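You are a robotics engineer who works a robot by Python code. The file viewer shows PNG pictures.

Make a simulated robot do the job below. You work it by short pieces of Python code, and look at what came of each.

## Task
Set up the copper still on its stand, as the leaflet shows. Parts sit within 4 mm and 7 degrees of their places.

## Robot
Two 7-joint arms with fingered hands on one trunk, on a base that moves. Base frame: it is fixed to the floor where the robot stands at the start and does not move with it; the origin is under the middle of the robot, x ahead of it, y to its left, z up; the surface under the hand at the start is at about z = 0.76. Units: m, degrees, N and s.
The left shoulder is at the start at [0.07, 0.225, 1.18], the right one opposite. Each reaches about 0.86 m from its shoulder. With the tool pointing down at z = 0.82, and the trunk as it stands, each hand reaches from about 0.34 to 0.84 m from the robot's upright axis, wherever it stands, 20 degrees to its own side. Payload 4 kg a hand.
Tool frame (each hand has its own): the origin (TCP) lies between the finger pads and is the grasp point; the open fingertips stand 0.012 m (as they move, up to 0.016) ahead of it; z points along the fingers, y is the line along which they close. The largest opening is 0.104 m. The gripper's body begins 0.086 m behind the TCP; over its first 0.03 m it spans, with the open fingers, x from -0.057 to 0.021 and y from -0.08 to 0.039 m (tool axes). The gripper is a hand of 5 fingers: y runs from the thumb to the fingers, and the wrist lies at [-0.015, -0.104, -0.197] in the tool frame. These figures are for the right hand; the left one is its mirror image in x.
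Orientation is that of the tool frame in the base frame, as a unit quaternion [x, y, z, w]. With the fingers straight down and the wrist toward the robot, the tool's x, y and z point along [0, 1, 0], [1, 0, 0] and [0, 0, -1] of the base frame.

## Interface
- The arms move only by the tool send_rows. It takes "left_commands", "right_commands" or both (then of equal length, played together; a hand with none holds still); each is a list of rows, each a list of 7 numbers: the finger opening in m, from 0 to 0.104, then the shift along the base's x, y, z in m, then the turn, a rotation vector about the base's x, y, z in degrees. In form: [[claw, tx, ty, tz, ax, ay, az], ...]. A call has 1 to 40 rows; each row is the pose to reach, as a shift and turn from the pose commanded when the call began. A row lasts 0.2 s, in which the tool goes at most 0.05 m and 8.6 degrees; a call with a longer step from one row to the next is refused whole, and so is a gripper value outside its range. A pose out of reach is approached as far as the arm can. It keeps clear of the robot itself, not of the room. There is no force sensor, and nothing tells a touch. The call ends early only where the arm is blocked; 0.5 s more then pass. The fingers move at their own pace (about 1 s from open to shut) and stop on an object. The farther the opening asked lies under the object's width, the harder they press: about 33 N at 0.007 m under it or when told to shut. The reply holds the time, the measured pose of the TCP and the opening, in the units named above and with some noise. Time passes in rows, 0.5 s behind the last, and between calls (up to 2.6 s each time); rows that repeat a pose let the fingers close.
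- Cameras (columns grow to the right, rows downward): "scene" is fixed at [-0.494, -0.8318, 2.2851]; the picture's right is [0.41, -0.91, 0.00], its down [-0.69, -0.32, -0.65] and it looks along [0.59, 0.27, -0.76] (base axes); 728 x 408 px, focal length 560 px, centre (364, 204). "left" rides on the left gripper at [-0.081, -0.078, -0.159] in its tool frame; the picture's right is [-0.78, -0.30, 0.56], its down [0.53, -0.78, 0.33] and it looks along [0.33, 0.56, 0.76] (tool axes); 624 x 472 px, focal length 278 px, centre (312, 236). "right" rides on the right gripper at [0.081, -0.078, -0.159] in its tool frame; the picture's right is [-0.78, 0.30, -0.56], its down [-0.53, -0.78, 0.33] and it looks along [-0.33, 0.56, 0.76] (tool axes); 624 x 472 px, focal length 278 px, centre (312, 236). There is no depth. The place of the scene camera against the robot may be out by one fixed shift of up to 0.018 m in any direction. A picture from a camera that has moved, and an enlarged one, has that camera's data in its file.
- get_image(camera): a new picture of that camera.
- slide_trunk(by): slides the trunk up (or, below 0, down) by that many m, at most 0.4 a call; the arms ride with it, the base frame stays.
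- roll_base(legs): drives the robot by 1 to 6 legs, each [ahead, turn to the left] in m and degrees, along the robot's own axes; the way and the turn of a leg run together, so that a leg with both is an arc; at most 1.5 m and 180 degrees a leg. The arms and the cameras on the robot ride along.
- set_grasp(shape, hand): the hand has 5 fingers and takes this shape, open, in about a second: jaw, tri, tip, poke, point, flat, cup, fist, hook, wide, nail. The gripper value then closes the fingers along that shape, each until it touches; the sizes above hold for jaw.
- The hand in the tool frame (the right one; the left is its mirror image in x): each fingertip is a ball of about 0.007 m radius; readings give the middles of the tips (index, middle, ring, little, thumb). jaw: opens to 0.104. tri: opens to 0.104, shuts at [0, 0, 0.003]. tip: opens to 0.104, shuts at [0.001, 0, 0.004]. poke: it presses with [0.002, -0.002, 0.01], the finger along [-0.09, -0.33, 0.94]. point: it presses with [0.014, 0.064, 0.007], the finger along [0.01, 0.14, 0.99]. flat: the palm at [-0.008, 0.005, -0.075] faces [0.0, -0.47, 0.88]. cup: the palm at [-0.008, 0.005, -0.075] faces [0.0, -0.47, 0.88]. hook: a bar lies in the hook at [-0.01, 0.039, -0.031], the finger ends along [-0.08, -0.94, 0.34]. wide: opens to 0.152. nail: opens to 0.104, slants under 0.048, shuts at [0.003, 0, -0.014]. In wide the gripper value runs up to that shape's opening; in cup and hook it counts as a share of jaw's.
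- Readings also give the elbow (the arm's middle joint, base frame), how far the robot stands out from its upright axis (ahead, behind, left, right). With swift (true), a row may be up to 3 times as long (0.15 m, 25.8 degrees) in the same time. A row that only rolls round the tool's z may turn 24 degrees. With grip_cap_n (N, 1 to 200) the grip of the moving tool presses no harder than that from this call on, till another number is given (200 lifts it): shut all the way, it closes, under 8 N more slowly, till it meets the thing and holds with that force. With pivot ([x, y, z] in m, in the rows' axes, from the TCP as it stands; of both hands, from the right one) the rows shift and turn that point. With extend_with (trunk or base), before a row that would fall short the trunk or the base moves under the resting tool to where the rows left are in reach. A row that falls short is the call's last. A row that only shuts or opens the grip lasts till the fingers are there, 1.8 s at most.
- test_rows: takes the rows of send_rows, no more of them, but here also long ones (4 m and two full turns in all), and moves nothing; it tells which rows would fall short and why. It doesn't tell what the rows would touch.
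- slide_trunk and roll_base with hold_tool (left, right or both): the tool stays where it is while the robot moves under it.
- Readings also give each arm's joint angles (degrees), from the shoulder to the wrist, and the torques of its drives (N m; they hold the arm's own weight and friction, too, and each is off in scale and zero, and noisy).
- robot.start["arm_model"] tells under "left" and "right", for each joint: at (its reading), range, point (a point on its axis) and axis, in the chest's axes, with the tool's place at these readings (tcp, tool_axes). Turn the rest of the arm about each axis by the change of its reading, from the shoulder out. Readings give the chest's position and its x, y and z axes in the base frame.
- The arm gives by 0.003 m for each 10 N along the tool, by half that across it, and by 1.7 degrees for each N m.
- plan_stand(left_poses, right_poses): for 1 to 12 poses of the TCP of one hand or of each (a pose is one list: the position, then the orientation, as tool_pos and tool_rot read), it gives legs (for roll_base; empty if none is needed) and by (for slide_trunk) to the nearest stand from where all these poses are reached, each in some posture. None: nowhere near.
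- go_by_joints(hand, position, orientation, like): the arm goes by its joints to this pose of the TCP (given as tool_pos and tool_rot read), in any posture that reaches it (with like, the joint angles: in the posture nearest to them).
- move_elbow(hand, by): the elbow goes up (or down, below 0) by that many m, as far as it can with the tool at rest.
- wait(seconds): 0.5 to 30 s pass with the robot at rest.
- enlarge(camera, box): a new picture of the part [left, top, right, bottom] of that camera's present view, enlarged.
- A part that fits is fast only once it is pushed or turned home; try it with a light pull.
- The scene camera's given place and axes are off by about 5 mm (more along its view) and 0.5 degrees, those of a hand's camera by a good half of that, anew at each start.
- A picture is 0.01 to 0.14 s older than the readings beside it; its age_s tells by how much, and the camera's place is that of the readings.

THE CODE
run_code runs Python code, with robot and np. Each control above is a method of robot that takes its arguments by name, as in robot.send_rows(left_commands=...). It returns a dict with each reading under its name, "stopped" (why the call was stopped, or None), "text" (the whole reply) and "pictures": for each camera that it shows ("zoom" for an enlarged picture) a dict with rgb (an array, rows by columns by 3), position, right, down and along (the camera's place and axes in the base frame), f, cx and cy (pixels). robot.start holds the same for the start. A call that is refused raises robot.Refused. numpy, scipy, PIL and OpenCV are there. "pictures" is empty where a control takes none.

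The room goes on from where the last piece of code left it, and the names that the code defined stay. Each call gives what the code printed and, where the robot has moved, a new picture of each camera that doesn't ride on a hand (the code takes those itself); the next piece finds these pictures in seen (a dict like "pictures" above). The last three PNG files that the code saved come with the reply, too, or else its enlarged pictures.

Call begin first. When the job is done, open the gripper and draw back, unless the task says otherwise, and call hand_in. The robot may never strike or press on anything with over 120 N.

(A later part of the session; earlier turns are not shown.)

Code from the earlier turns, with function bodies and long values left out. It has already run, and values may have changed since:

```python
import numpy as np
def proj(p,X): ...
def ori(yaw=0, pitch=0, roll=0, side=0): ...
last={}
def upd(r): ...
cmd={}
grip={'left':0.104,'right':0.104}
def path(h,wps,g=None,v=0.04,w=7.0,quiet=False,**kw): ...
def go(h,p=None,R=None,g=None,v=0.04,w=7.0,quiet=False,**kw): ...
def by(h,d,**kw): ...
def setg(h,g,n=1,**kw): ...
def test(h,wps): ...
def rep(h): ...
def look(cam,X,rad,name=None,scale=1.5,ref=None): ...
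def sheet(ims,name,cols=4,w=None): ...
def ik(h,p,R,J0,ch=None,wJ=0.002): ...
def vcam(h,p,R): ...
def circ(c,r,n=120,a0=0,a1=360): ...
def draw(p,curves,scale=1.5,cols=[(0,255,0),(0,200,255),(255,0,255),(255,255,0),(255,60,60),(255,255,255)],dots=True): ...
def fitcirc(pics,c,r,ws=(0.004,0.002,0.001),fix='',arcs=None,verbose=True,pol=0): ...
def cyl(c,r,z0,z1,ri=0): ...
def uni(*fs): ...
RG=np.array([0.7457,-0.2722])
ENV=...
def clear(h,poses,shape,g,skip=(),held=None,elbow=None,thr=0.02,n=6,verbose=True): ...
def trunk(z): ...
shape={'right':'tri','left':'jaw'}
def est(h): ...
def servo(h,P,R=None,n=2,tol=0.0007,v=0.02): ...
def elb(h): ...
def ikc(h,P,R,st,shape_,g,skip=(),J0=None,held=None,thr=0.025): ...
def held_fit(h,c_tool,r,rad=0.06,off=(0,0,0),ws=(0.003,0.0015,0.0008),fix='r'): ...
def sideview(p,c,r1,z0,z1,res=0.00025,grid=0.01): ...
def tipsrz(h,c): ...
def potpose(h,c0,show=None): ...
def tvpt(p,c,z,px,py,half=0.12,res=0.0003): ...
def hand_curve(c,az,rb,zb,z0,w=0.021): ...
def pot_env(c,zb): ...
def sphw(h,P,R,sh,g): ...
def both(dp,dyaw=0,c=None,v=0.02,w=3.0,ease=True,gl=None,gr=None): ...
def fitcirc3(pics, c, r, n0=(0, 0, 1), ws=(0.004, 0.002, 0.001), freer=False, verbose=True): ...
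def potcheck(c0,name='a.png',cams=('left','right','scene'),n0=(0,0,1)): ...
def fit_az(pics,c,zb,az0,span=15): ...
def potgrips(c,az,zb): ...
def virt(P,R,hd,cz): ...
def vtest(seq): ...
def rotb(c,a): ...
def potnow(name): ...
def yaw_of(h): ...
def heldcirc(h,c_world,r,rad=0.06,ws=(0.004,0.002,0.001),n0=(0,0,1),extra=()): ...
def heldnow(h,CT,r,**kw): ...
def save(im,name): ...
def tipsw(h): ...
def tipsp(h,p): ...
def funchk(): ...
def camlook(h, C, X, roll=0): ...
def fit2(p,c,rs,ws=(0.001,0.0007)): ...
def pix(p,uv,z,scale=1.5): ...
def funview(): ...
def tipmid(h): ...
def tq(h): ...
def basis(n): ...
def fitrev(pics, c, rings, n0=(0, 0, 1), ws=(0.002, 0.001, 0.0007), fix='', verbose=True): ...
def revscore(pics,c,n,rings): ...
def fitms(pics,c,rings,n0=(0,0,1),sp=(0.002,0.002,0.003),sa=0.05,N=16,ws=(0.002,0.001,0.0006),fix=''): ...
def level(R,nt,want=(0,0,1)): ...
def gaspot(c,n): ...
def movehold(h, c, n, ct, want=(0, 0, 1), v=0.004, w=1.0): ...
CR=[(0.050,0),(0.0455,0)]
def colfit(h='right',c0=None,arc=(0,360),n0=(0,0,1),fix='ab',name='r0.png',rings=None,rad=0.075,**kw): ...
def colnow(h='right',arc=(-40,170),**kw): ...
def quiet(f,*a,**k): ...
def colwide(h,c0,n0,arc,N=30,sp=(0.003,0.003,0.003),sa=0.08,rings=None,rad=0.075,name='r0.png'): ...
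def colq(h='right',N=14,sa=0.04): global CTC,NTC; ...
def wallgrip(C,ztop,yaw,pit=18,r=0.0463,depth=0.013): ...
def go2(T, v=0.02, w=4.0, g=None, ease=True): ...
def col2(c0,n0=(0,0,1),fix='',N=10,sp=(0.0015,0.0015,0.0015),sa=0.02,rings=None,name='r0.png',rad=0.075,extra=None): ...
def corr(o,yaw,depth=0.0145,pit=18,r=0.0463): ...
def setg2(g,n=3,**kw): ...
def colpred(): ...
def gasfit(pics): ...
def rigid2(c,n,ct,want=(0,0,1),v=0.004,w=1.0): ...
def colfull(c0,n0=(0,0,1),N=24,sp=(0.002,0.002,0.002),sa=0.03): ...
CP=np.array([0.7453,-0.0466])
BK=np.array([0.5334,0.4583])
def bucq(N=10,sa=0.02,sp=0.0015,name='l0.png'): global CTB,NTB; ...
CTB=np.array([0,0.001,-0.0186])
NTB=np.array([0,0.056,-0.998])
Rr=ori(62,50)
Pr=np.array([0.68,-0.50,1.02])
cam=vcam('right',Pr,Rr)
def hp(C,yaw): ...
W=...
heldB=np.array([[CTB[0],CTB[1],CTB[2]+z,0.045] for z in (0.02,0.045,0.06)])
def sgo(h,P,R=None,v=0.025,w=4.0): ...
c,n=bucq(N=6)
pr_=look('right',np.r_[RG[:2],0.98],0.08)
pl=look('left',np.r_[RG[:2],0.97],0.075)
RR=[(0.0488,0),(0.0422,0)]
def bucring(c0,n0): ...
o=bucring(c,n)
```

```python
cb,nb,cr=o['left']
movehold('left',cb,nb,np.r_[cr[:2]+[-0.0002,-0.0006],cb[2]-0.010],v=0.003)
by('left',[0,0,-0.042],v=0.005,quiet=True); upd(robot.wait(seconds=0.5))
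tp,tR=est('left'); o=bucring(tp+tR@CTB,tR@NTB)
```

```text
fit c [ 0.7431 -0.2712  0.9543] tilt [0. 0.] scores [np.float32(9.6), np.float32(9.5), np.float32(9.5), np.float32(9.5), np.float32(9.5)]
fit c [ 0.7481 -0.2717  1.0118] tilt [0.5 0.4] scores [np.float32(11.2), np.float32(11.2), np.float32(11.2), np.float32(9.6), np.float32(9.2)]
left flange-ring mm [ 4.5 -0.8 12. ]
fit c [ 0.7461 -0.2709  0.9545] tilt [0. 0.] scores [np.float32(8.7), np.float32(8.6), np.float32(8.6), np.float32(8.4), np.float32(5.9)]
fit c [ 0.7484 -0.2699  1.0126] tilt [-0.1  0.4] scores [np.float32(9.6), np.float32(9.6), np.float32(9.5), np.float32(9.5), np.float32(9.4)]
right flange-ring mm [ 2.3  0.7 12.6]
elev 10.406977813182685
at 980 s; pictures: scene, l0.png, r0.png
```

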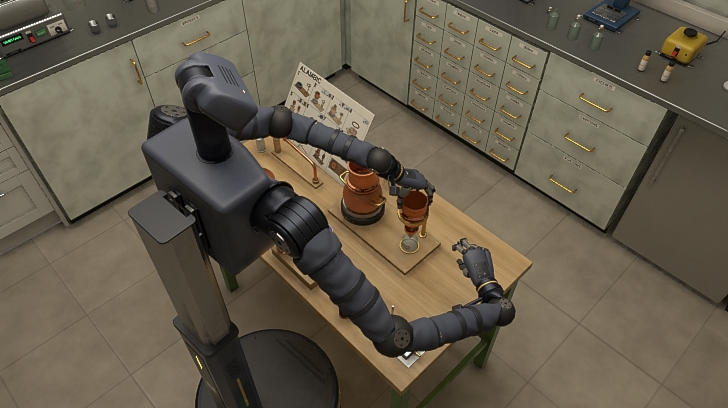

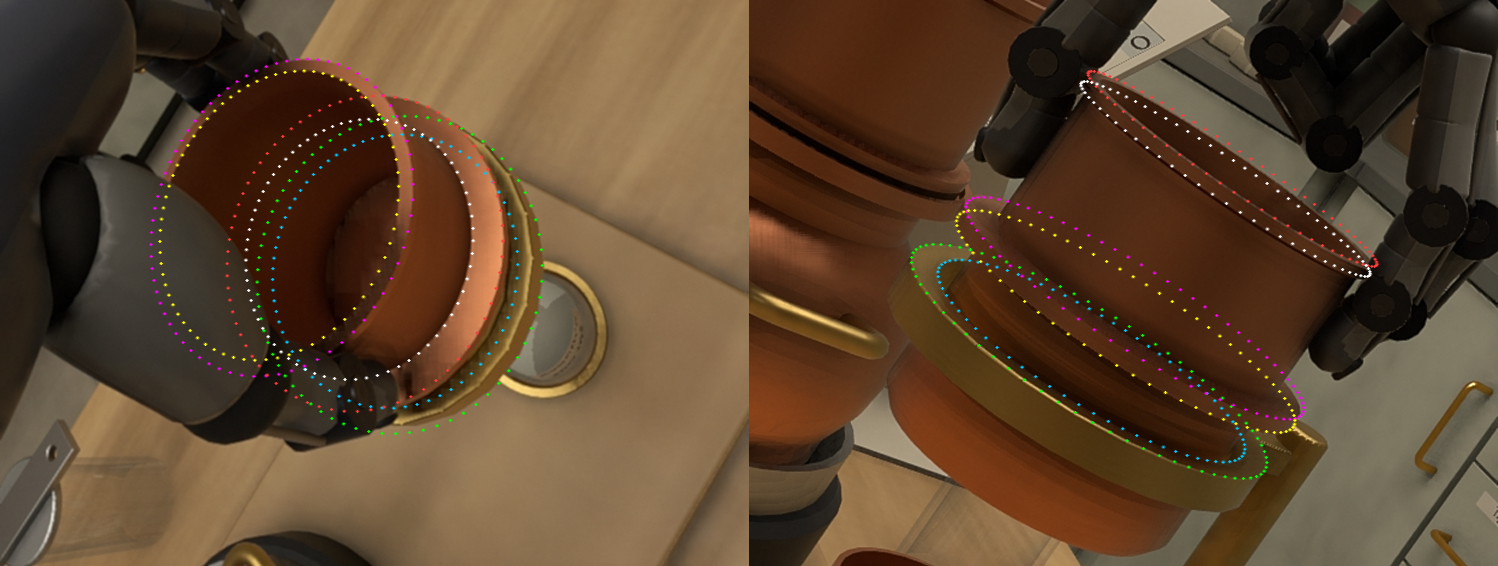

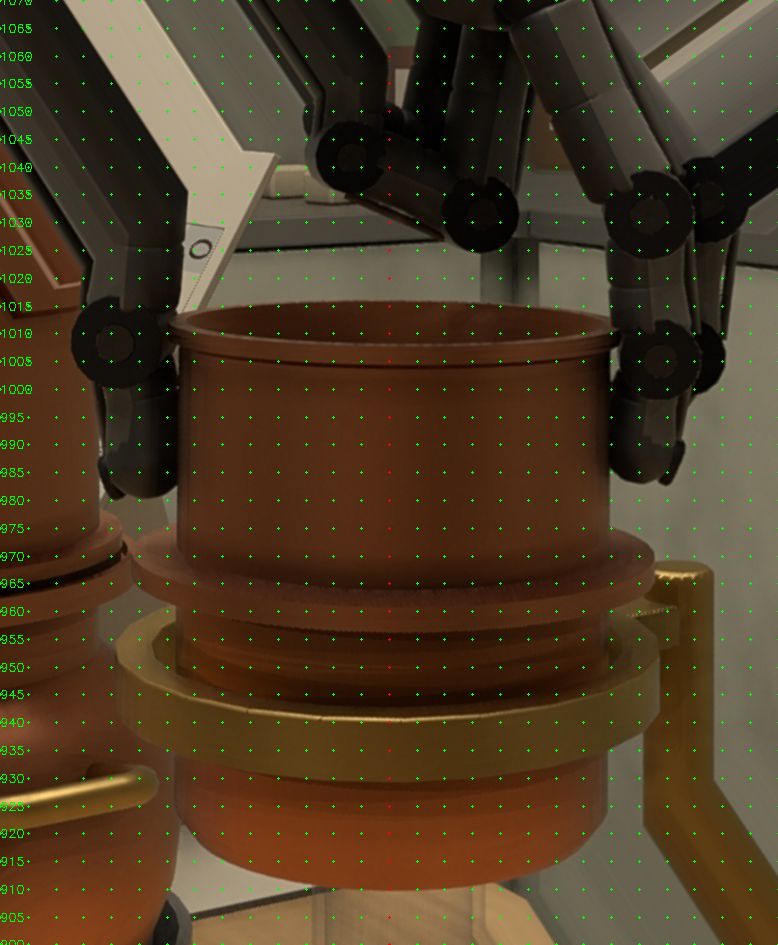

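```python
by('left',[-0.0013,0.0,-0.0128],v=0.002,quiet=True); upd(robot.wait(seconds=0.5))
c,n=bucq(N=6)
setg('left',0.080,n=2,quiet=True); setg('left',0.088,n=2,quiet=True); setg('left',0.098,n=2,quiet=True)
by('left',[0,0,0.04],v=0.008,quiet=True); by('left',[-0.0,0,0.05],v=0.02,quiet=True)
o=bucring(np.array([0.7463,-0.2707,0.9998]),np.array([0,0,1.]))
```

```text
fit c [ 0.7475 -0.2715  0.9992] tilt [-0.5  0.3] scores [np.float32(11.2), np.float32(11.1), np.float32(11.1), np.float32(11.1), np.float32(11.1)]
 c_t [ -0.9   1.4 -17.8] tilt_t [-0.4  2.2] tips r,dz [(42.6, -20.9), (43.2, -20.6), (45.6, -21.8)]
  t 982.5 gap 0.0743 thumb [0.0007, -0.0449, 0.0023]
fit c [ 0.7437 -0.2707  0.9543] tilt [0. 0.] scores [np.float32(9.0), np.float32(9.0), np.float32(8.5), np.float32(8.2), np.float32(8.2)]
fit c [ 0.747  -0.2712  0.9994] tilt [-0.6  0.2] scores [np.float32(11.7), np.float32(11.6), np.float32(11.5), np.float32(8.1), np.float32(7.7)]
left flange-ring mm [ 3.8 -0.7 -0.4]
fit c [ 0.7468 -0.2699  0.9544] tilt [0. 0.] scores [np.float32(4.6), np.float32(4.5), np.float32(4.3), np.float32(4.0), np.float32(3.8)]
fit c [ 0.7475 -0.2698  0.9994] tilt [0. 0.] scores [np.float32(10.6), np.float32(10.6), np.float32(9.6), np.float32(7.7), np.float32(7.5)]
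right flange-ring mm [ 0.6  0.1 -0.5]
elev 10.33599309151438
at 988 s; pictures: scene, l0.png, r0.png
```

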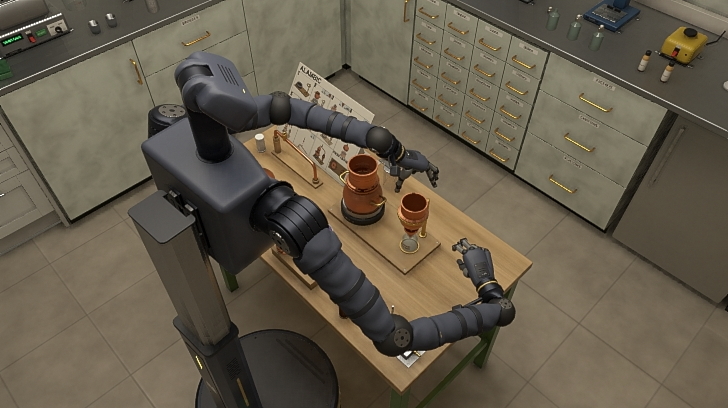

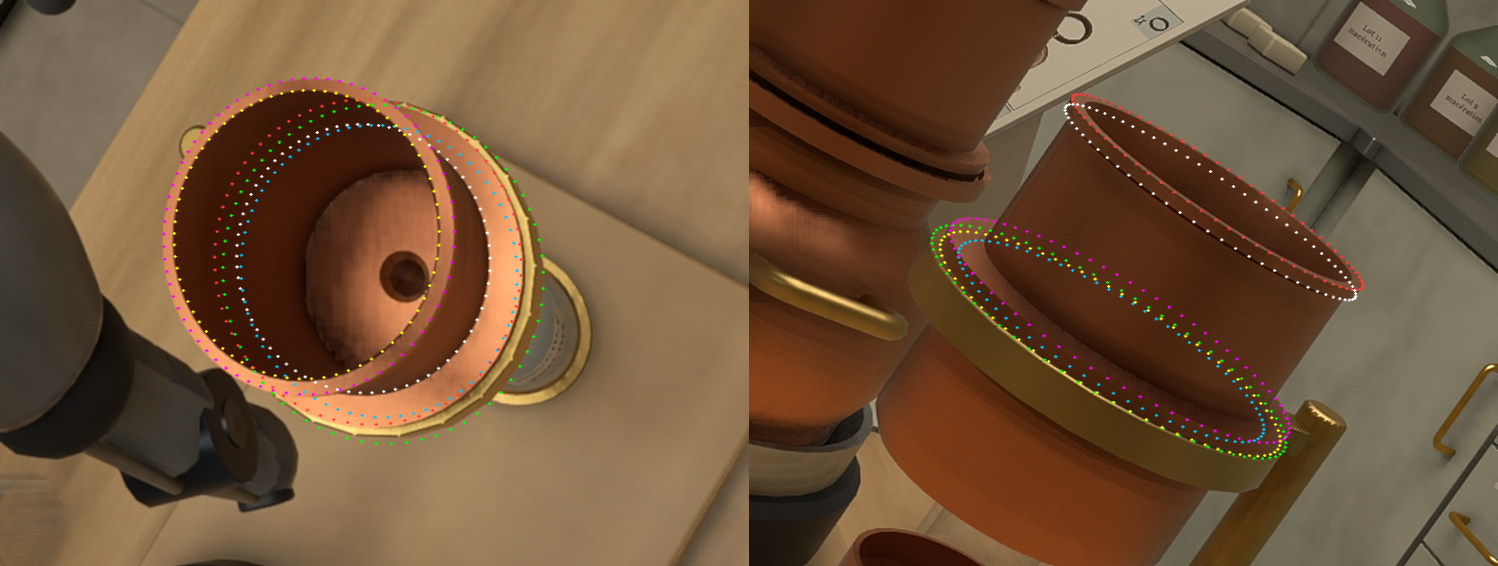

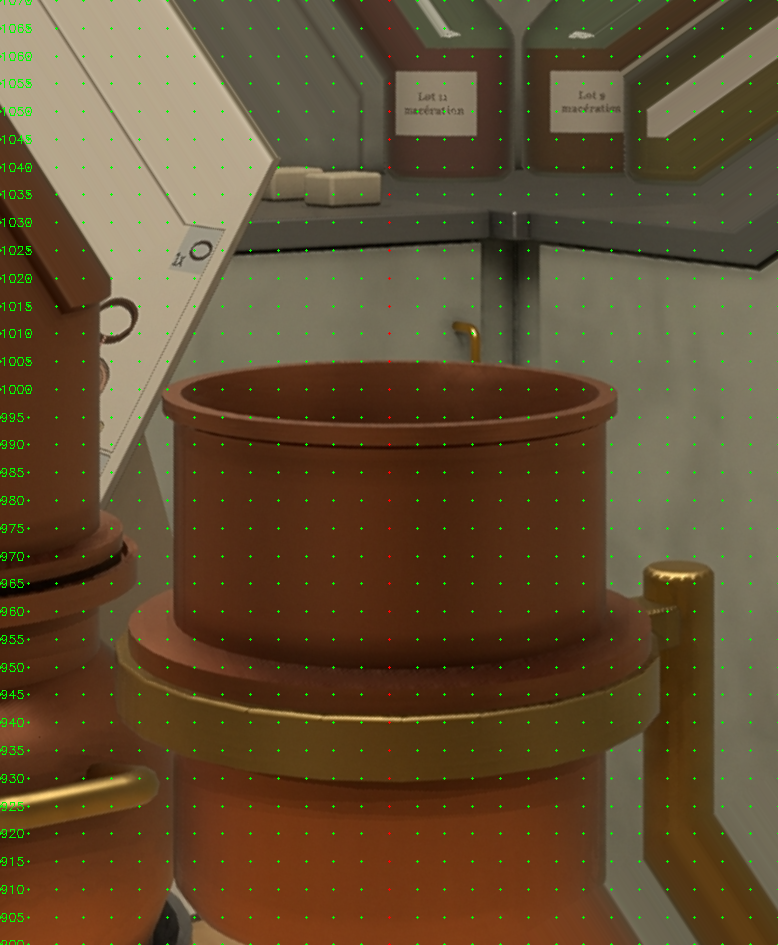

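```python
BP=np.array([0.7468,-0.2708])
ENV['bucket']=uni(cyl(BP,0.041,0.909,1.0,0.0375),cyl(BP,0.047,0.954,0.959,0.0375))
BA=np.array([0.5626,-0.0299])
Rk=ori(-20,0)
path('left',[([0.64,-0.2,1.08],ori(-25)),(np.r_[BA,1.04],Rk)],v=0.03)
upd(robot.set_grasp(shape='tip',hand='left')); grip['left']=0.104; shape['left']='tip'
setg('left',0.028,n=2,quiet=True)
clear('left',[cmd['left'],(np.r_[BA,0.82],Rk)],'tip',0.028,thr=0.04,elbow=None)
trunk(1.33)
go('left',np.r_[BA,0.865],Rk,v=0.025); servo('left',np.r_[BA,0.865],Rk)
Rr=ori(85,42); Pr=np.array([0.59,-0.27,0.98])
clear('right',[cmd['right'],(np.array([0.60,-0.42,1.0]),Rr),(Pr,Rr)],'tri',0.024,thr=0.04)
path('right',[([0.60,-0.42,1.0],Rr),(Pr,Rr)],v=0.03)
pl=look('left',np.r_[BA,0.80],0.055,'l0.png'); pr_=look('right',np.r_[BA,0.80],0.06)
save(sideview(pr_,BA,0.055,0.735,0.85,res=0.00013,grid=0.005),'r0.png')
```

```text
left pos [ 0.561  -0.0281  1.0404] err mm [-1.6  1.8  0.4] rot err [0.2 0.  0.2] gap 0.0946 J [60.9, 43.3, -91.3, 134.7, 25.1, -77.3, 72.4] elb [0.4418 0.3306 1.2448]
clear: basket 7mm @1.00 [  0 -21   3]
trunk [ 0.1784 -0.1254  1.3283] None
left pos [ 0.5611 -0.0318  0.8629] err mm [-1.5 -1.9 -2.1] rot err [-0.1 -0.2  0.2] gap 0.0249 J [47.5, 39.7, -98.0, 117.5, 6.5, -63.1, 75.8] elb [0.4145 0.3148 1.1452]
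servo err mm [-1.2  0.2  0.2] rot [0.1 0.6 0.1]
clear: free
right pos [ 0.5881 -0.2705  0.9773] err mm [-1.9 -0.5 -2.7] rot err [-0.   0.2 -0. ] gap 0.0242 J [-1.1, 44.7, -13.4, 99.6, 122.4, -64.9, -88.6] elb [ 0.2904 -0.5694  1.0883]
elev 31.850264948559104
at 1002 s; pictures: scene, l0.png, r0.png
```

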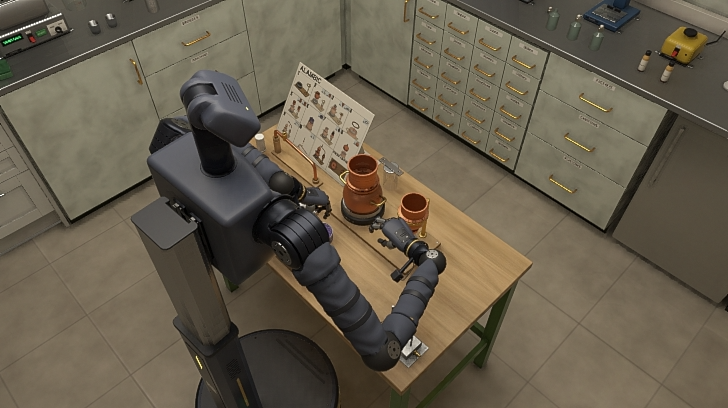

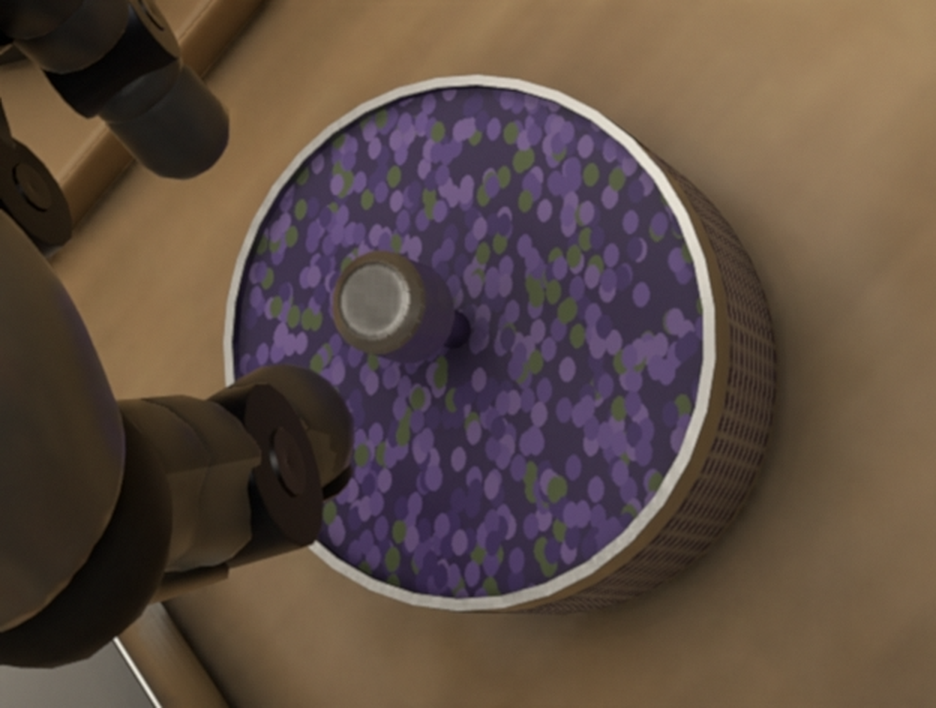

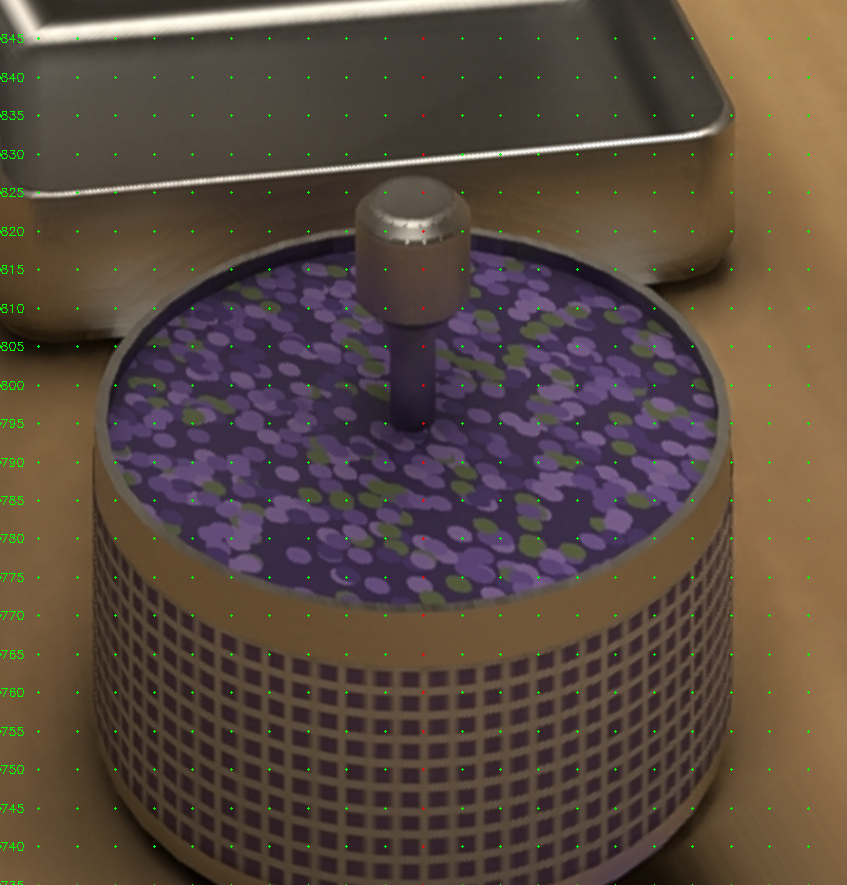

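```python
KR=[(0.0413,0),(0.0395,0)]
ARC=(-200,30)
c,n,cv_=fitms([pl],np.r_[BA,0.7975],[(r,dz,[(0,360)]) for r,dz in KR],fix='ab',N=10)
for r in (0.0413,0.0395): fitcirc([pl],np.r_[c[:2],0.7975],r,ws=(0.001,0.0007),fix='z')
x=fitcirc([pl],np.r_[c[:2],0.824],0.005,ws=(0.001,0.0007),fix='z')
T,tp,tR=tipsp('left',pl)
want=np.r_[x[:2],0.8165]-tR@np.array([0,-0.0005,0.0035])
by('left',want-tp,v=0.008,quiet=True); upd(robot.wait(seconds=0.5))
pl=look('left',np.r_[BA,0.81],0.05); T,tp,tR=tipsp('left',pl)
x=fitcirc([pl],x[:3],0.005,ws=(0.0015,0.001,0.0007),fix='z'); print((T[0]+T[4])/2-x[:3])
save(draw(pl,[circ(x[:3],x[3],20),T[0],T[4]]),'l0.png')
pr_=look('right',np.r_[BA,0.81],0.04)
save(sideview(pr_,BA,0.045,0.78,0.86,res=0.0001,grid=0.005),'r0.png')
```

```text
fit c [ 0.5615 -0.0316  0.798 ] tilt [0. 0.] scores [np.float32(11.0), np.float32(10.3), np.float32(10.2), np.float32(9.8), np.float32(9.3)]
circle [ 0.5617 -0.0315  0.7975] r 0.0413 med|e| 0.04 inl 1.00
circle [ 0.5617 -0.0316  0.7975] r 0.0396 med|e| 0.04 inl 1.00
circle [ 0.5611 -0.0319  0.824 ] r 0.0053 med|e| 0.10 inl 1.00
circle [ 0.5627 -0.0308  0.824 ] r 0.0056 med|e| 0.10 inl 0.99
[-0.0014  0.0002 -0.0069]
elev 28.976934851065078
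at 1004 s; pictures: scene, l0.png, r0.png
```

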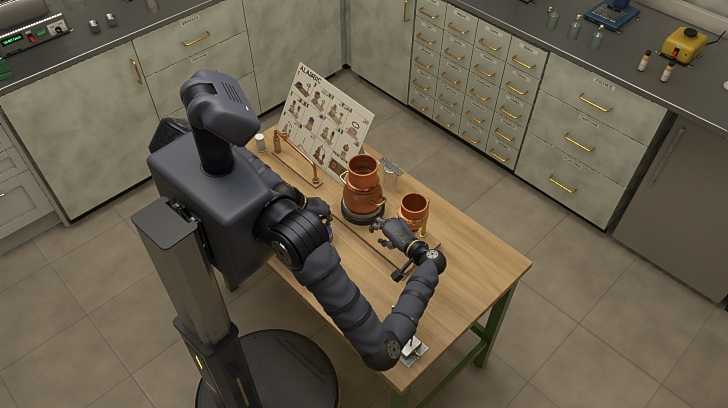

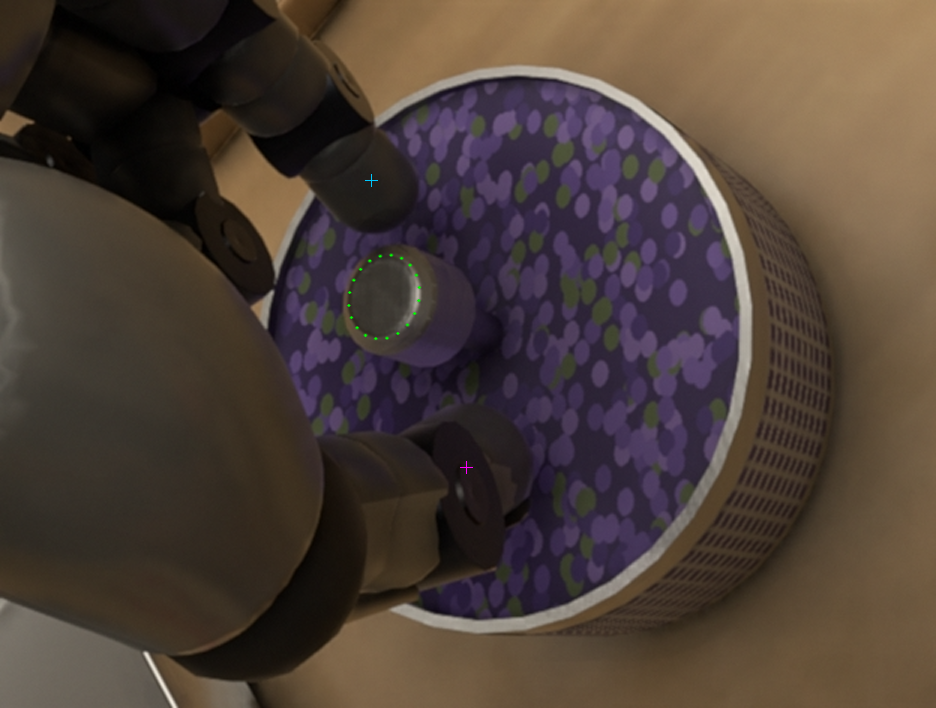

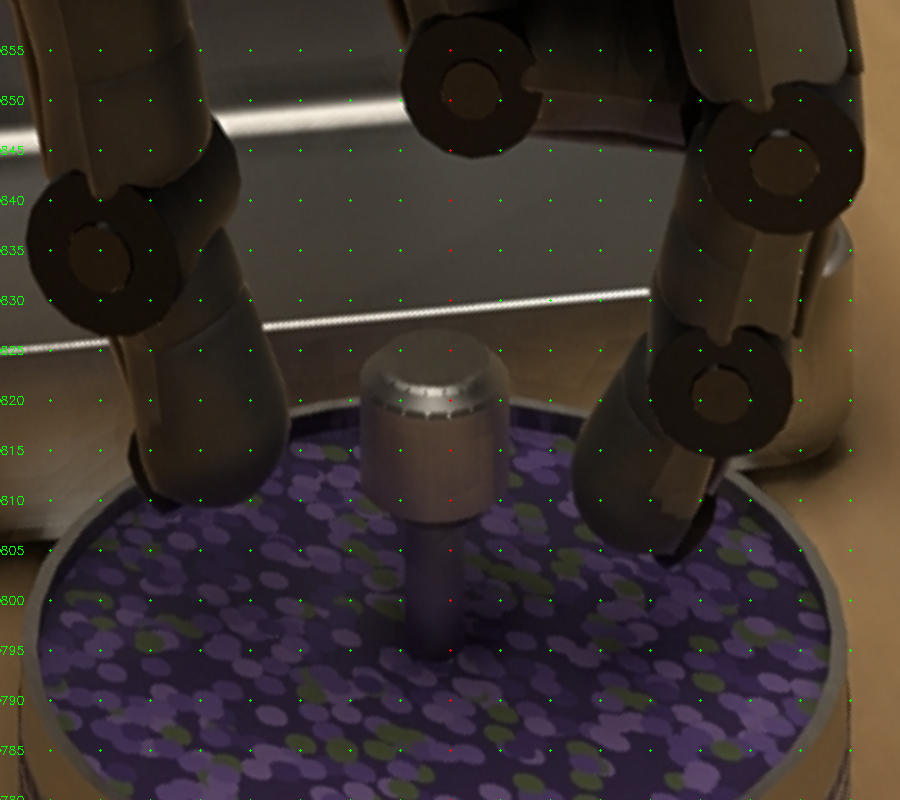

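```python
setg('left',0.018,n=2,grip_cap_n=7,quiet=True)
for i in range(3):
    setg('left',0.0,n=3,quiet=True); print(last['left_finger_gap'],last['left_fingertips'][0],last['left_fingertips'][4])
def basq(N=8,sa=0.02,sp=0.0015,name='l0.png'):
    global CTK,NTK
    tp,tR=est('left'); c,n,CTK,NTK=colwide('left',tp+tR@CTK,tR@NTK,ARC,N=N,sp=(sp,sp,sp),sa=sa,rings=KR,rad=0.06,name=name)
    print('  t %.1f gap'%last['clock'],last['left_finger_gap'],'thumb',last['left_fingertips'][4]); return c,n
tp,tR=est('left'); CTK=tR.T@(np.array([0.5617,-0.0313,0.7975])-tp); NTK=tR.T@np.array([0,0,1.])
c,n=basq()
by('left',[0,0,0.007],v=0.002,quiet=True); c,n=basq()
upd(robot.wait(seconds=8)); c,n=basq()
```

```text
0.015 [-0.0017, 0.0131, 0.0032] [0.0005, -0.0129, 0.0018]
0.0146 [-0.0017, 0.0131, 0.0032] [-0.0001, -0.0133, 0.0031]
0.0146 [-0.0017, 0.0131, 0.0032] [-0.0001, -0.0133, 0.0031]
fit c [ 0.5629 -0.0298  0.7956] tilt [-0.5  2.1] scores [np.float32(10.9), np.float32(10.9), np.float32(10.9), np.float32(10.9), np.float32(10.9)]
 c_t [ 1.   1.9 25.1] tilt_t [ 1.7 -1.8] tips r,dz [(12.3, 21.5), (4.8, 84.0), (14.6, 22.4)]
  t 1008.3 gap 0.0146 thumb [-0.0001, -0.0133, 0.0031]
fit c [ 0.5612 -0.0307  0.8052] tilt [ 3.  -1.2] scores [np.float32(11.1), np.float32(11.0), np.float32(11.0), np.float32(10.9), np.float32(10.9)]
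 c_t [ 1.   0.7 23.6] tilt_t [-0.2  2.7] tips r,dz [(11.4, 20.4), (9.9, 82.0), (13.6, 20.5)]
  t 1009.6 gap 0.012 thumb [-0.0005, -0.0118, 0.0025]
fit c [ 0.5614 -0.0308  0.8047] tilt [ 2.8 -0.6] scores [np.float32(11.1), np.float32(11.1), np.float32(11.1), np.float32(11.1), np.float32(11.0)]
 c_t [ 1.   1.  24.1] tilt_t [0.2 2.3] tips r,dz [(11.3, 20.7), (9.3, 82.5), (13.7, 21.1)]
  t 1017.6 gap 0.0118 thumb [-0.0005, -0.0118, 0.0025]
at 1018 s; pictures: scene, l0.png
```

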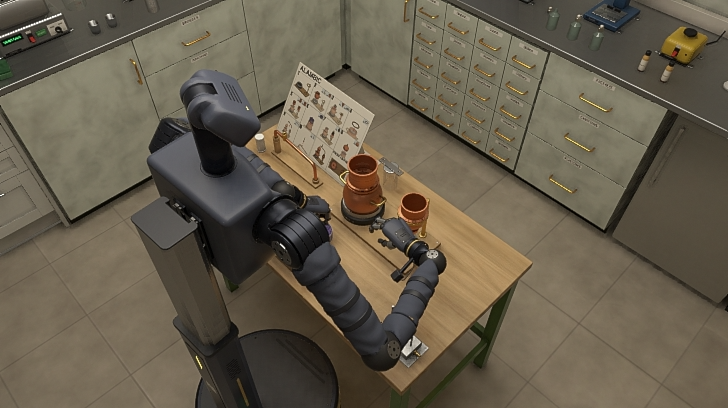

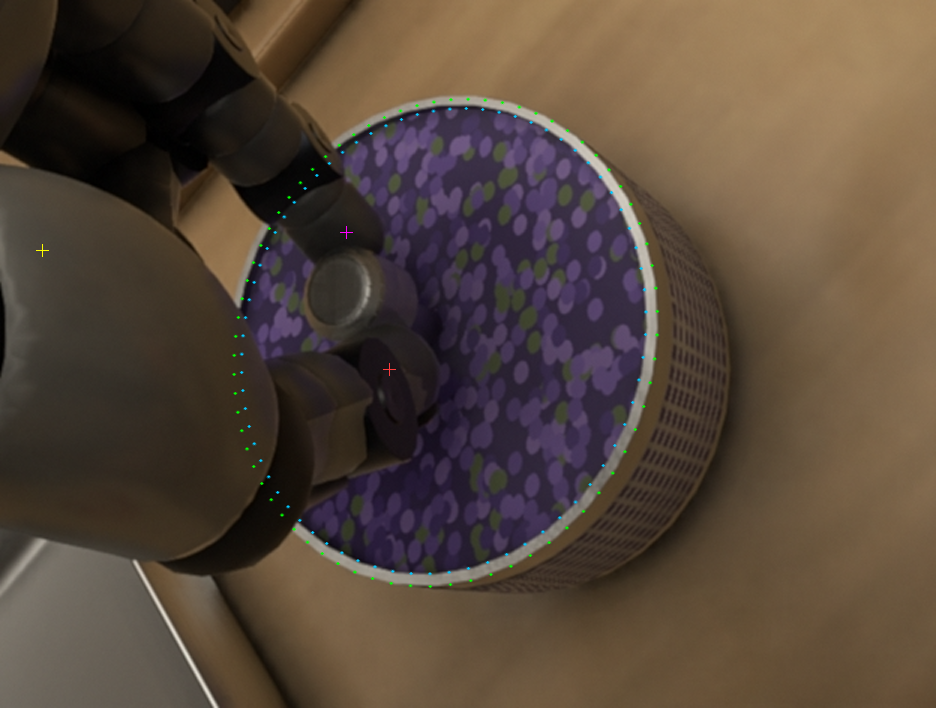

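```python
go('right',[0.60,-0.27,1.05],ori(70,50),v=0.03,quiet=True)
Rk2=level(ori(-15),NTK)
def kp(C): return np.array(C)-Rk2@CTK
sgo('left',kp([0.562,-0.031,0.95]),Rk2,v=0.015,w=2)
trunk(1.43)
c,n=basq()
Rk2=level(ori(-15),NTK)
sgo('left',kp(np.r_[CP,1.06]),Rk2,v=0.015,w=2); upd(robot.wait(seconds=0.5)); rep('left')
def bascol():
    c,n=basq()
    p=look('left',np.r_[CP,1.01],0.07)
    cb,nb,cv1=fitms([p],c,[(r,dz,[ARC]) for r,dz in KR],n0=n,N=6)
    cc,_,cv2_=fitms([p],np.r_[CP,1.0017],[(r,dz,[(-190,-40)]) for r,dz in CR],fix='abz',N=10)
    print('bottom - column mm',np.round((cb-nb*0.0375-cc)*1000,1)); save(draw(p,cv1[:1]+cv2_),'l0.png')
    pr_=look('right',np.r_[CP,1.02],0.07); save(sideview(pr_,CP,0.07,0.96,1.11,res=0.00018,grid=0.005),'r0.png')
    return cb,nb,cc
cb,nb,cc=bascol()
```

```text
trunk [ 0.1784 -0.1234  1.4293] None
fit c [ 0.561 -0.036  1.052] tilt [-0.9  0.6] scores [np.float32(11.0), np.float32(11.0), np.float32(11.0), np.float32(10.9), np.float32(10.9)]
 c_t [-0.5  0.5 23.1] tilt_t [0.6 1. ] tips r,dz [(12.1, 19.5), (8.7, 81.7), (14.3, 21.5)]
  t 1023.8 gap 0.0139 thumb [-0.0006, -0.0134, 0.0013]
left pos [ 0.7459 -0.0469  1.0841] err mm [ 1.4 -0.7  1. ] rot err [-0.2 -0.5 -0.4] gap 0.0146 J [66.2, 29.7, -85.6, 98.2, 35.9, -62.7, 58.7] elb [0.4988 0.2672 1.3101]
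fit c [ 0.7471 -0.0469  1.0593] tilt [-0.1  2.1] scores [np.float32(11.1), np.float32(11.1), np.float32(11.1), np.float32(11.1), np.float32(11.0)]
 c_t [-0.1  0.7 25.1] tilt_t [2.4 0.8] tips r,dz [(11.4, 22.5), (6.1, 83.9), (14.5, 23.5)]
  t 1028.6 gap 0.0146 thumb [-0.0006, -0.0134, 0.0013]
fit c [ 0.7471 -0.0469  1.0593] tilt [-0.2  2. ] scores [np.float32(11.1), np.float32(10.5), np.float32(10.2), np.float32(9.6), np.float32(9.5)]
fit c [ 0.7455 -0.0462  1.0017] tilt [0. 0.] scores [np.float32(11.8), np.float32(11.8), np.float32(11.7), np.float32(11.7), np.float32(11.7)]
bottom - column mm [ 1.8 -2.  20.1]
elev 18.957133973865336
at 1029 s; pictures: scene, l0.png, r0.png
```

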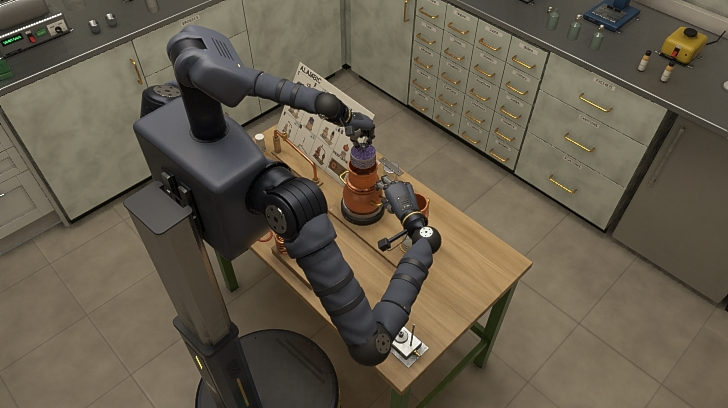

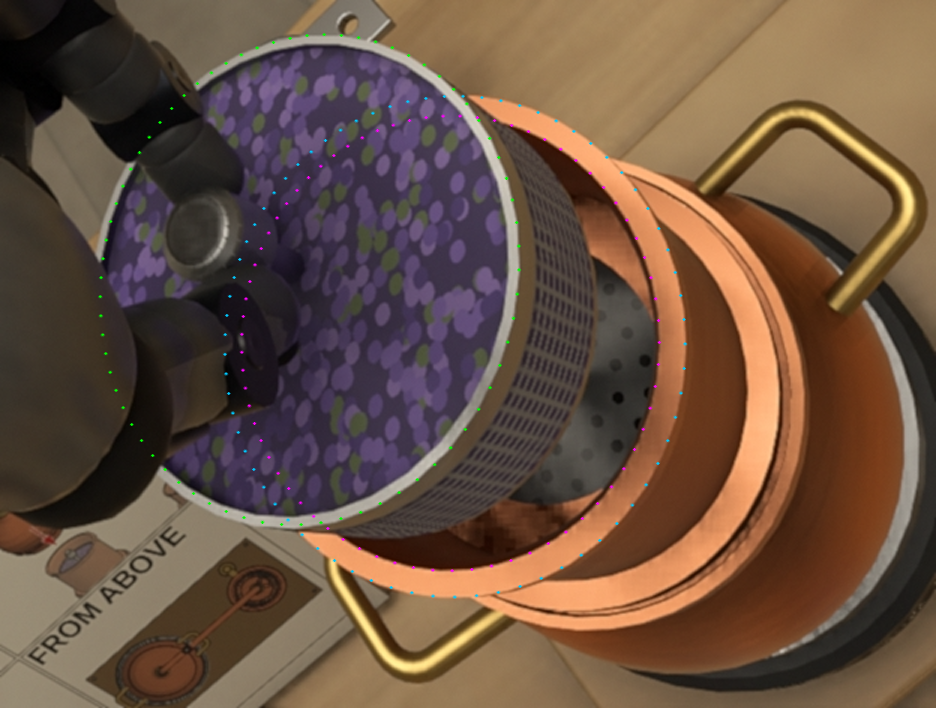

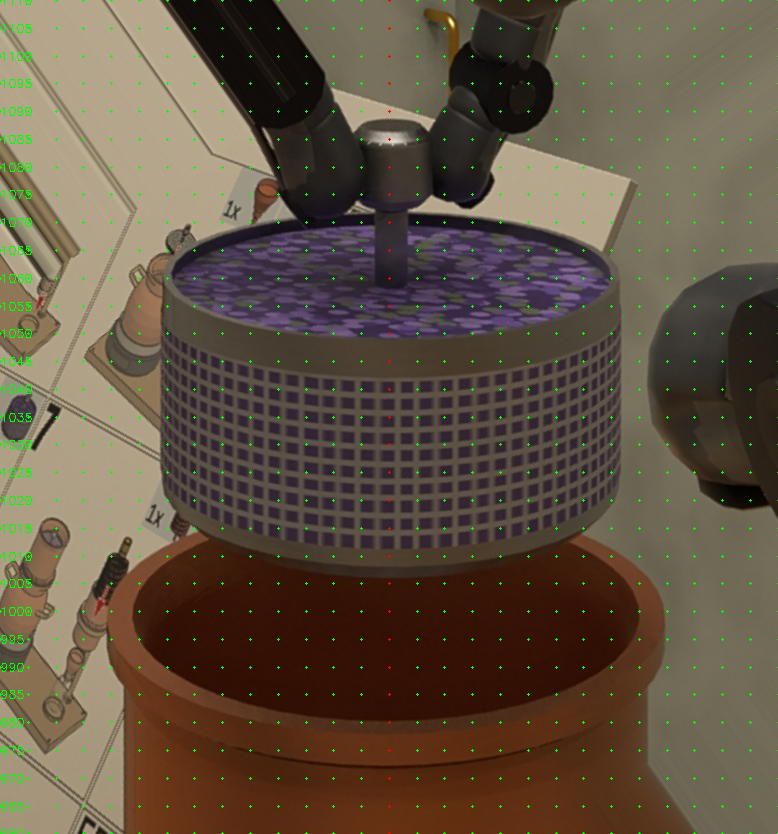

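```python
by('left',[-0.0014,0.0008,-0.012],v=0.004,quiet=True)
by('left',[0,0,-0.058],v=0.005,quiet=True); upd(robot.wait(seconds=0.5))
ARC=(-20,110)
p=look('left',np.r_[CP,0.99],0.065); T,tp,tR=tipsp('left',p)
cc,_,cv2_=fitms([p],np.r_[CP,1.0017],[(r,dz,[(-190,20)]) for r,dz in CR],fix='abz',N=10)
cb,nb,cv1=fitms([p],tp+tR@CTK,[(r,dz,[(-30,80)]) for r,dz in KR],n0=tR@NTK,N=10,fix='ab')
print(tp+tR@CTK,cb-cc); save(draw(p,cv1+cv2_),'l0.png')
pr_=look('right',np.r_[CP,1.0],0.07); save(sideview(pr_,CP,0.07,0.93,1.08,res=0.00018,grid=0.005),'r0.png')
```

```text
fit c [ 0.7454 -0.0459  1.0017] tilt [0. 0.] scores [np.float32(11.0), np.float32(11.0), np.float32(11.0), np.float32(11.0), np.float32(11.0)]
fit c [ 0.7305 -0.0532  1.0006] tilt [-0.1  2.1] scores [np.float32(8.5), np.float32(8.2), np.float32(8.0), np.float32(8.0), np.float32(8.0)]
[ 0.7449 -0.0437  0.9883] [-0.0149 -0.0073 -0.0011]
elev 22.225423425767733
at 1033 s; pictures: scene, l0.png, r0.png
```

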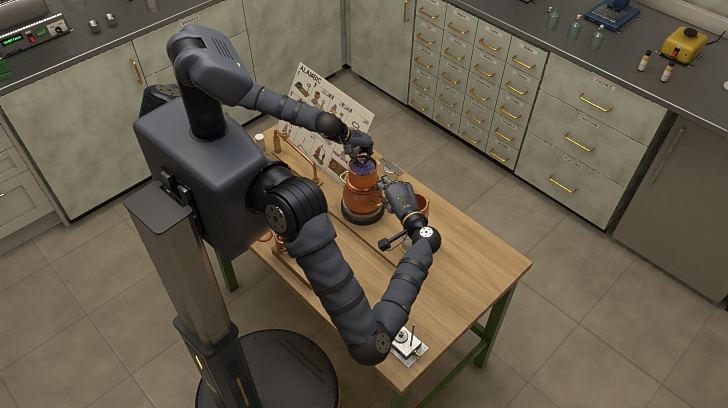

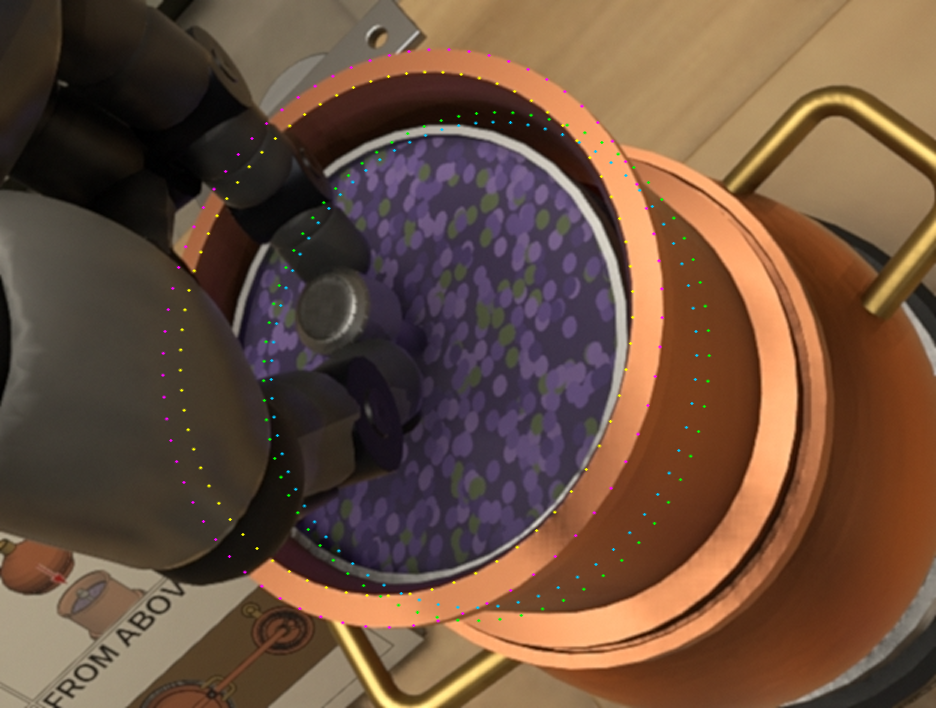

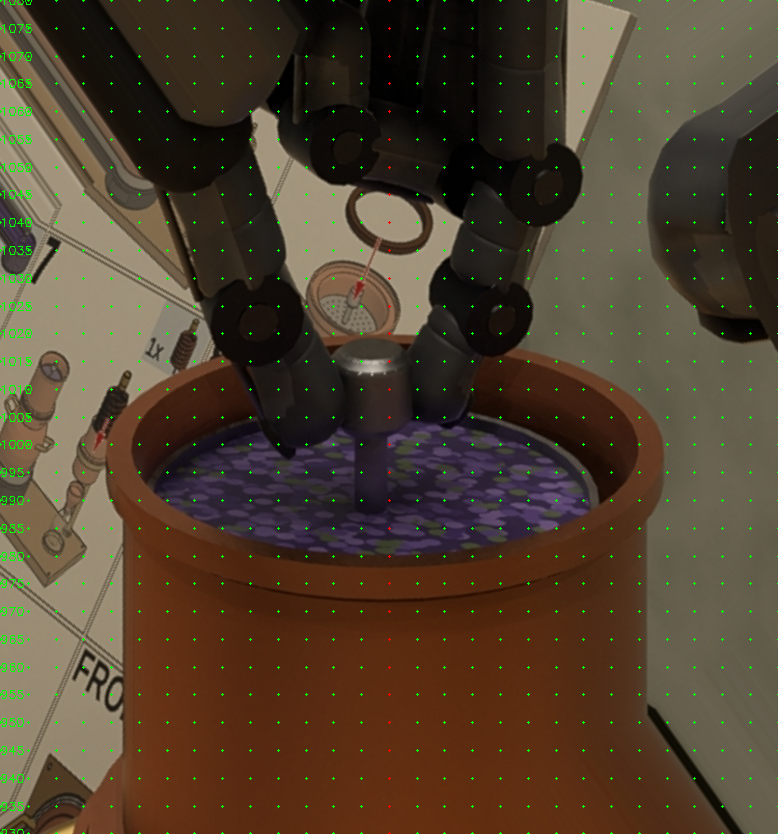

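```python
by('left',[0.001,-0.002,-0.003],v=0.0015,quiet=True)
by('left',[0,0,-0.009],v=0.002,quiet=True); upd(robot.wait(seconds=0.5))
def basin():
    p=look('left',np.r_[CP,0.99],0.065); T,tp,tR=tipsp('left',p)
    cc,_,cv2_=fitms([p],np.r_[CP,1.0017],[(r,dz,[(-190,20)]) for r,dz in CR],fix='abz',N=6)
    cb,nb,cv1=fitms([p],np.r_[cc[:2],0.977],[(r,dz,[(-70,60)]) for r,dz in KR],N=10,sa=0.01)
    print(tp+tR@CTK,'basket-col',cb-cc); save(draw(p,cv1+cv2_),'l0.png')
    pr_=look('right',np.r_[CP,1.0],0.07); save(sideview(pr_,CP,0.07,0.93,1.08,res=0.00018,grid=0.005),'r0.png')
basin()
```

```text
fit c [ 0.7457 -0.0473  1.0017] tilt [0. 0.] scores [np.float32(10.7), np.float32(6.4), np.float32(6.4), np.float32(6.0), np.float32(5.7)]
fit c [ 1.0999 -0.0395  0.4886] tilt [ 40. -66.] scores [np.float32(10.0), np.float32(9.8), np.float32(9.6), np.float32(9.5), np.float32(9.3)]
[ 0.7457 -0.0473  0.9786] basket-col [ 0.3543  0.0077 -0.5131]
elev 22.163775433495793
at 1036 s; pictures: scene, l0.png, r0.png
```

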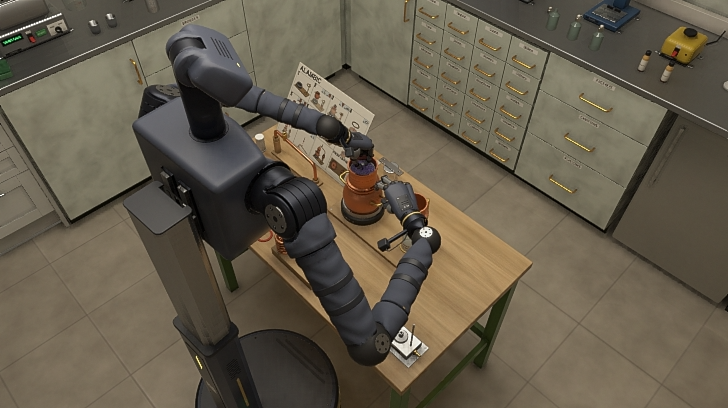

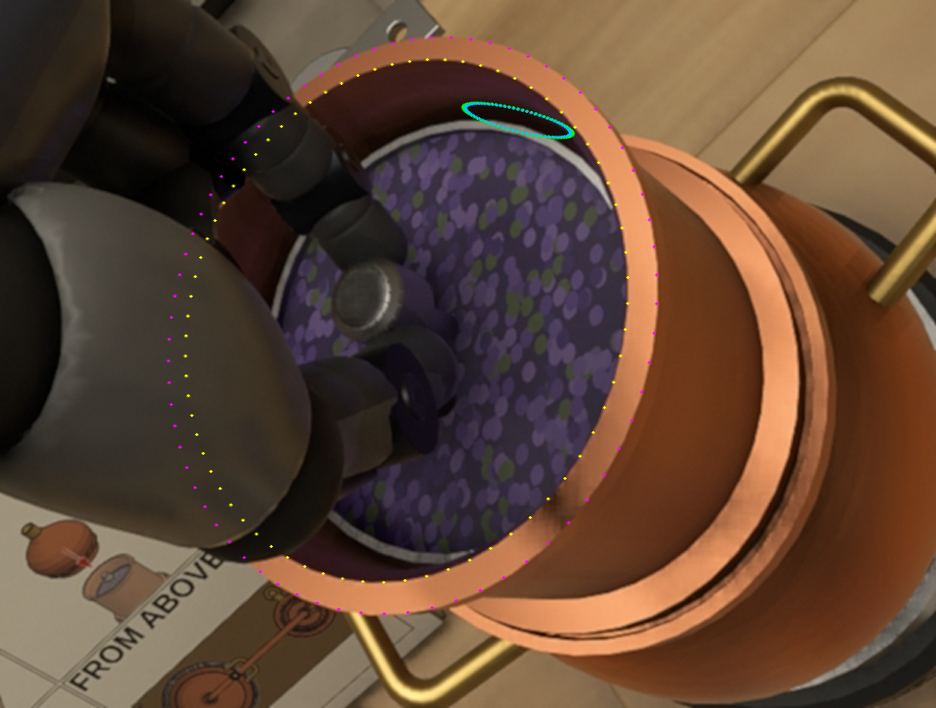

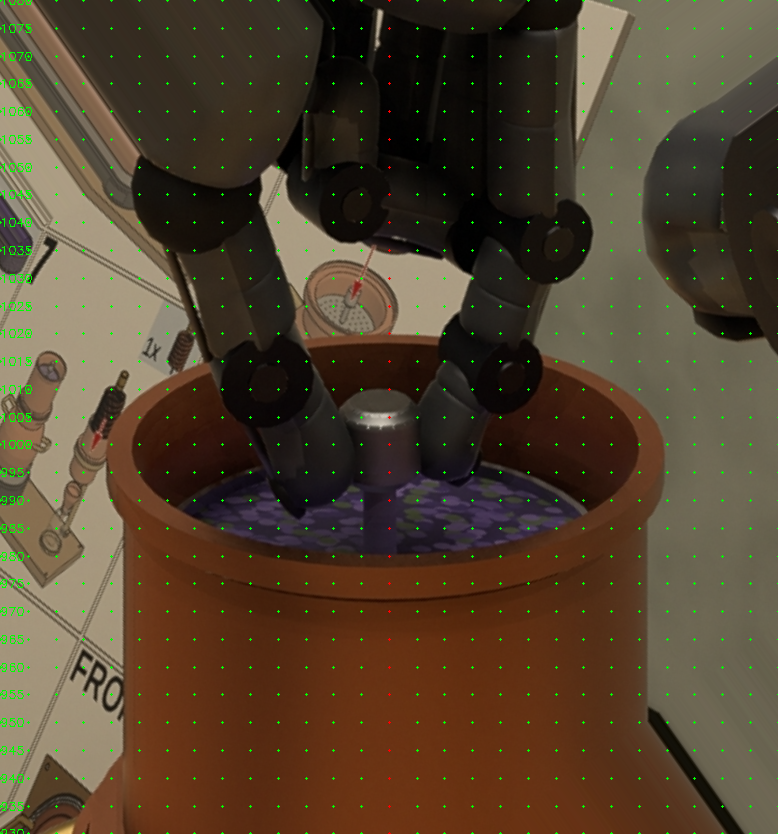

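```python
by('left',[0.0003,-0.0004,-0.003],v=0.0015,quiet=True); upd(robot.wait(seconds=0.5))
pr_=look('right',np.r_[CP,1.0],0.05); a=sideview(pr_,CP,0.055,0.97,1.04,res=0.00015,grid=0.005)
setg('left',0.020,n=2,quiet=True); setg('left',0.030,n=2,quiet=True)
by('left',[0,0,0.03],v=0.008,quiet=True); by('left',[0.01,0.02,0.07],v=0.02,quiet=True)
pr_=look('right',np.r_[CP,1.0],0.05); b=sideview(pr_,CP,0.055,0.97,1.04,res=0.00015,grid=0.005)
save(np.hstack([a,b]),'r0.png')
p=look('left',np.r_[CP,0.99],0.065)
cc,_,cv2_=fitms([p],np.r_[CP,1.0017],CR,fix='abz',N=6)
cb,nb,cv1=fitms([p],np.r_[cc[:2],0.978],[(r,dz,[(-60,150)]) for r,dz in KR],N=10,sa=0.01,fix='ab')
print('basket-col',cb-cc); save(draw(p,cv1+cv2_),'l0.png')
```

```text
elev 22.204417169061045
elev 22.208687897632736
fit c [ 0.7452 -0.0474  1.0017] tilt [0. 0.] scores [np.float32(11.9), np.float32(11.9), np.float32(7.0), np.float32(6.9), np.float32(6.8)]
fit c [ 0.7444 -0.0477  0.9823] tilt [0. 0.] scores [np.float32(12.0), np.float32(11.6), np.float32(11.1), np.float32(10.8), np.float32(10.8)]
basket-col [-0.0007 -0.0003 -0.0194]
at 1042 s; pictures: scene, r0.png, l0.png
```

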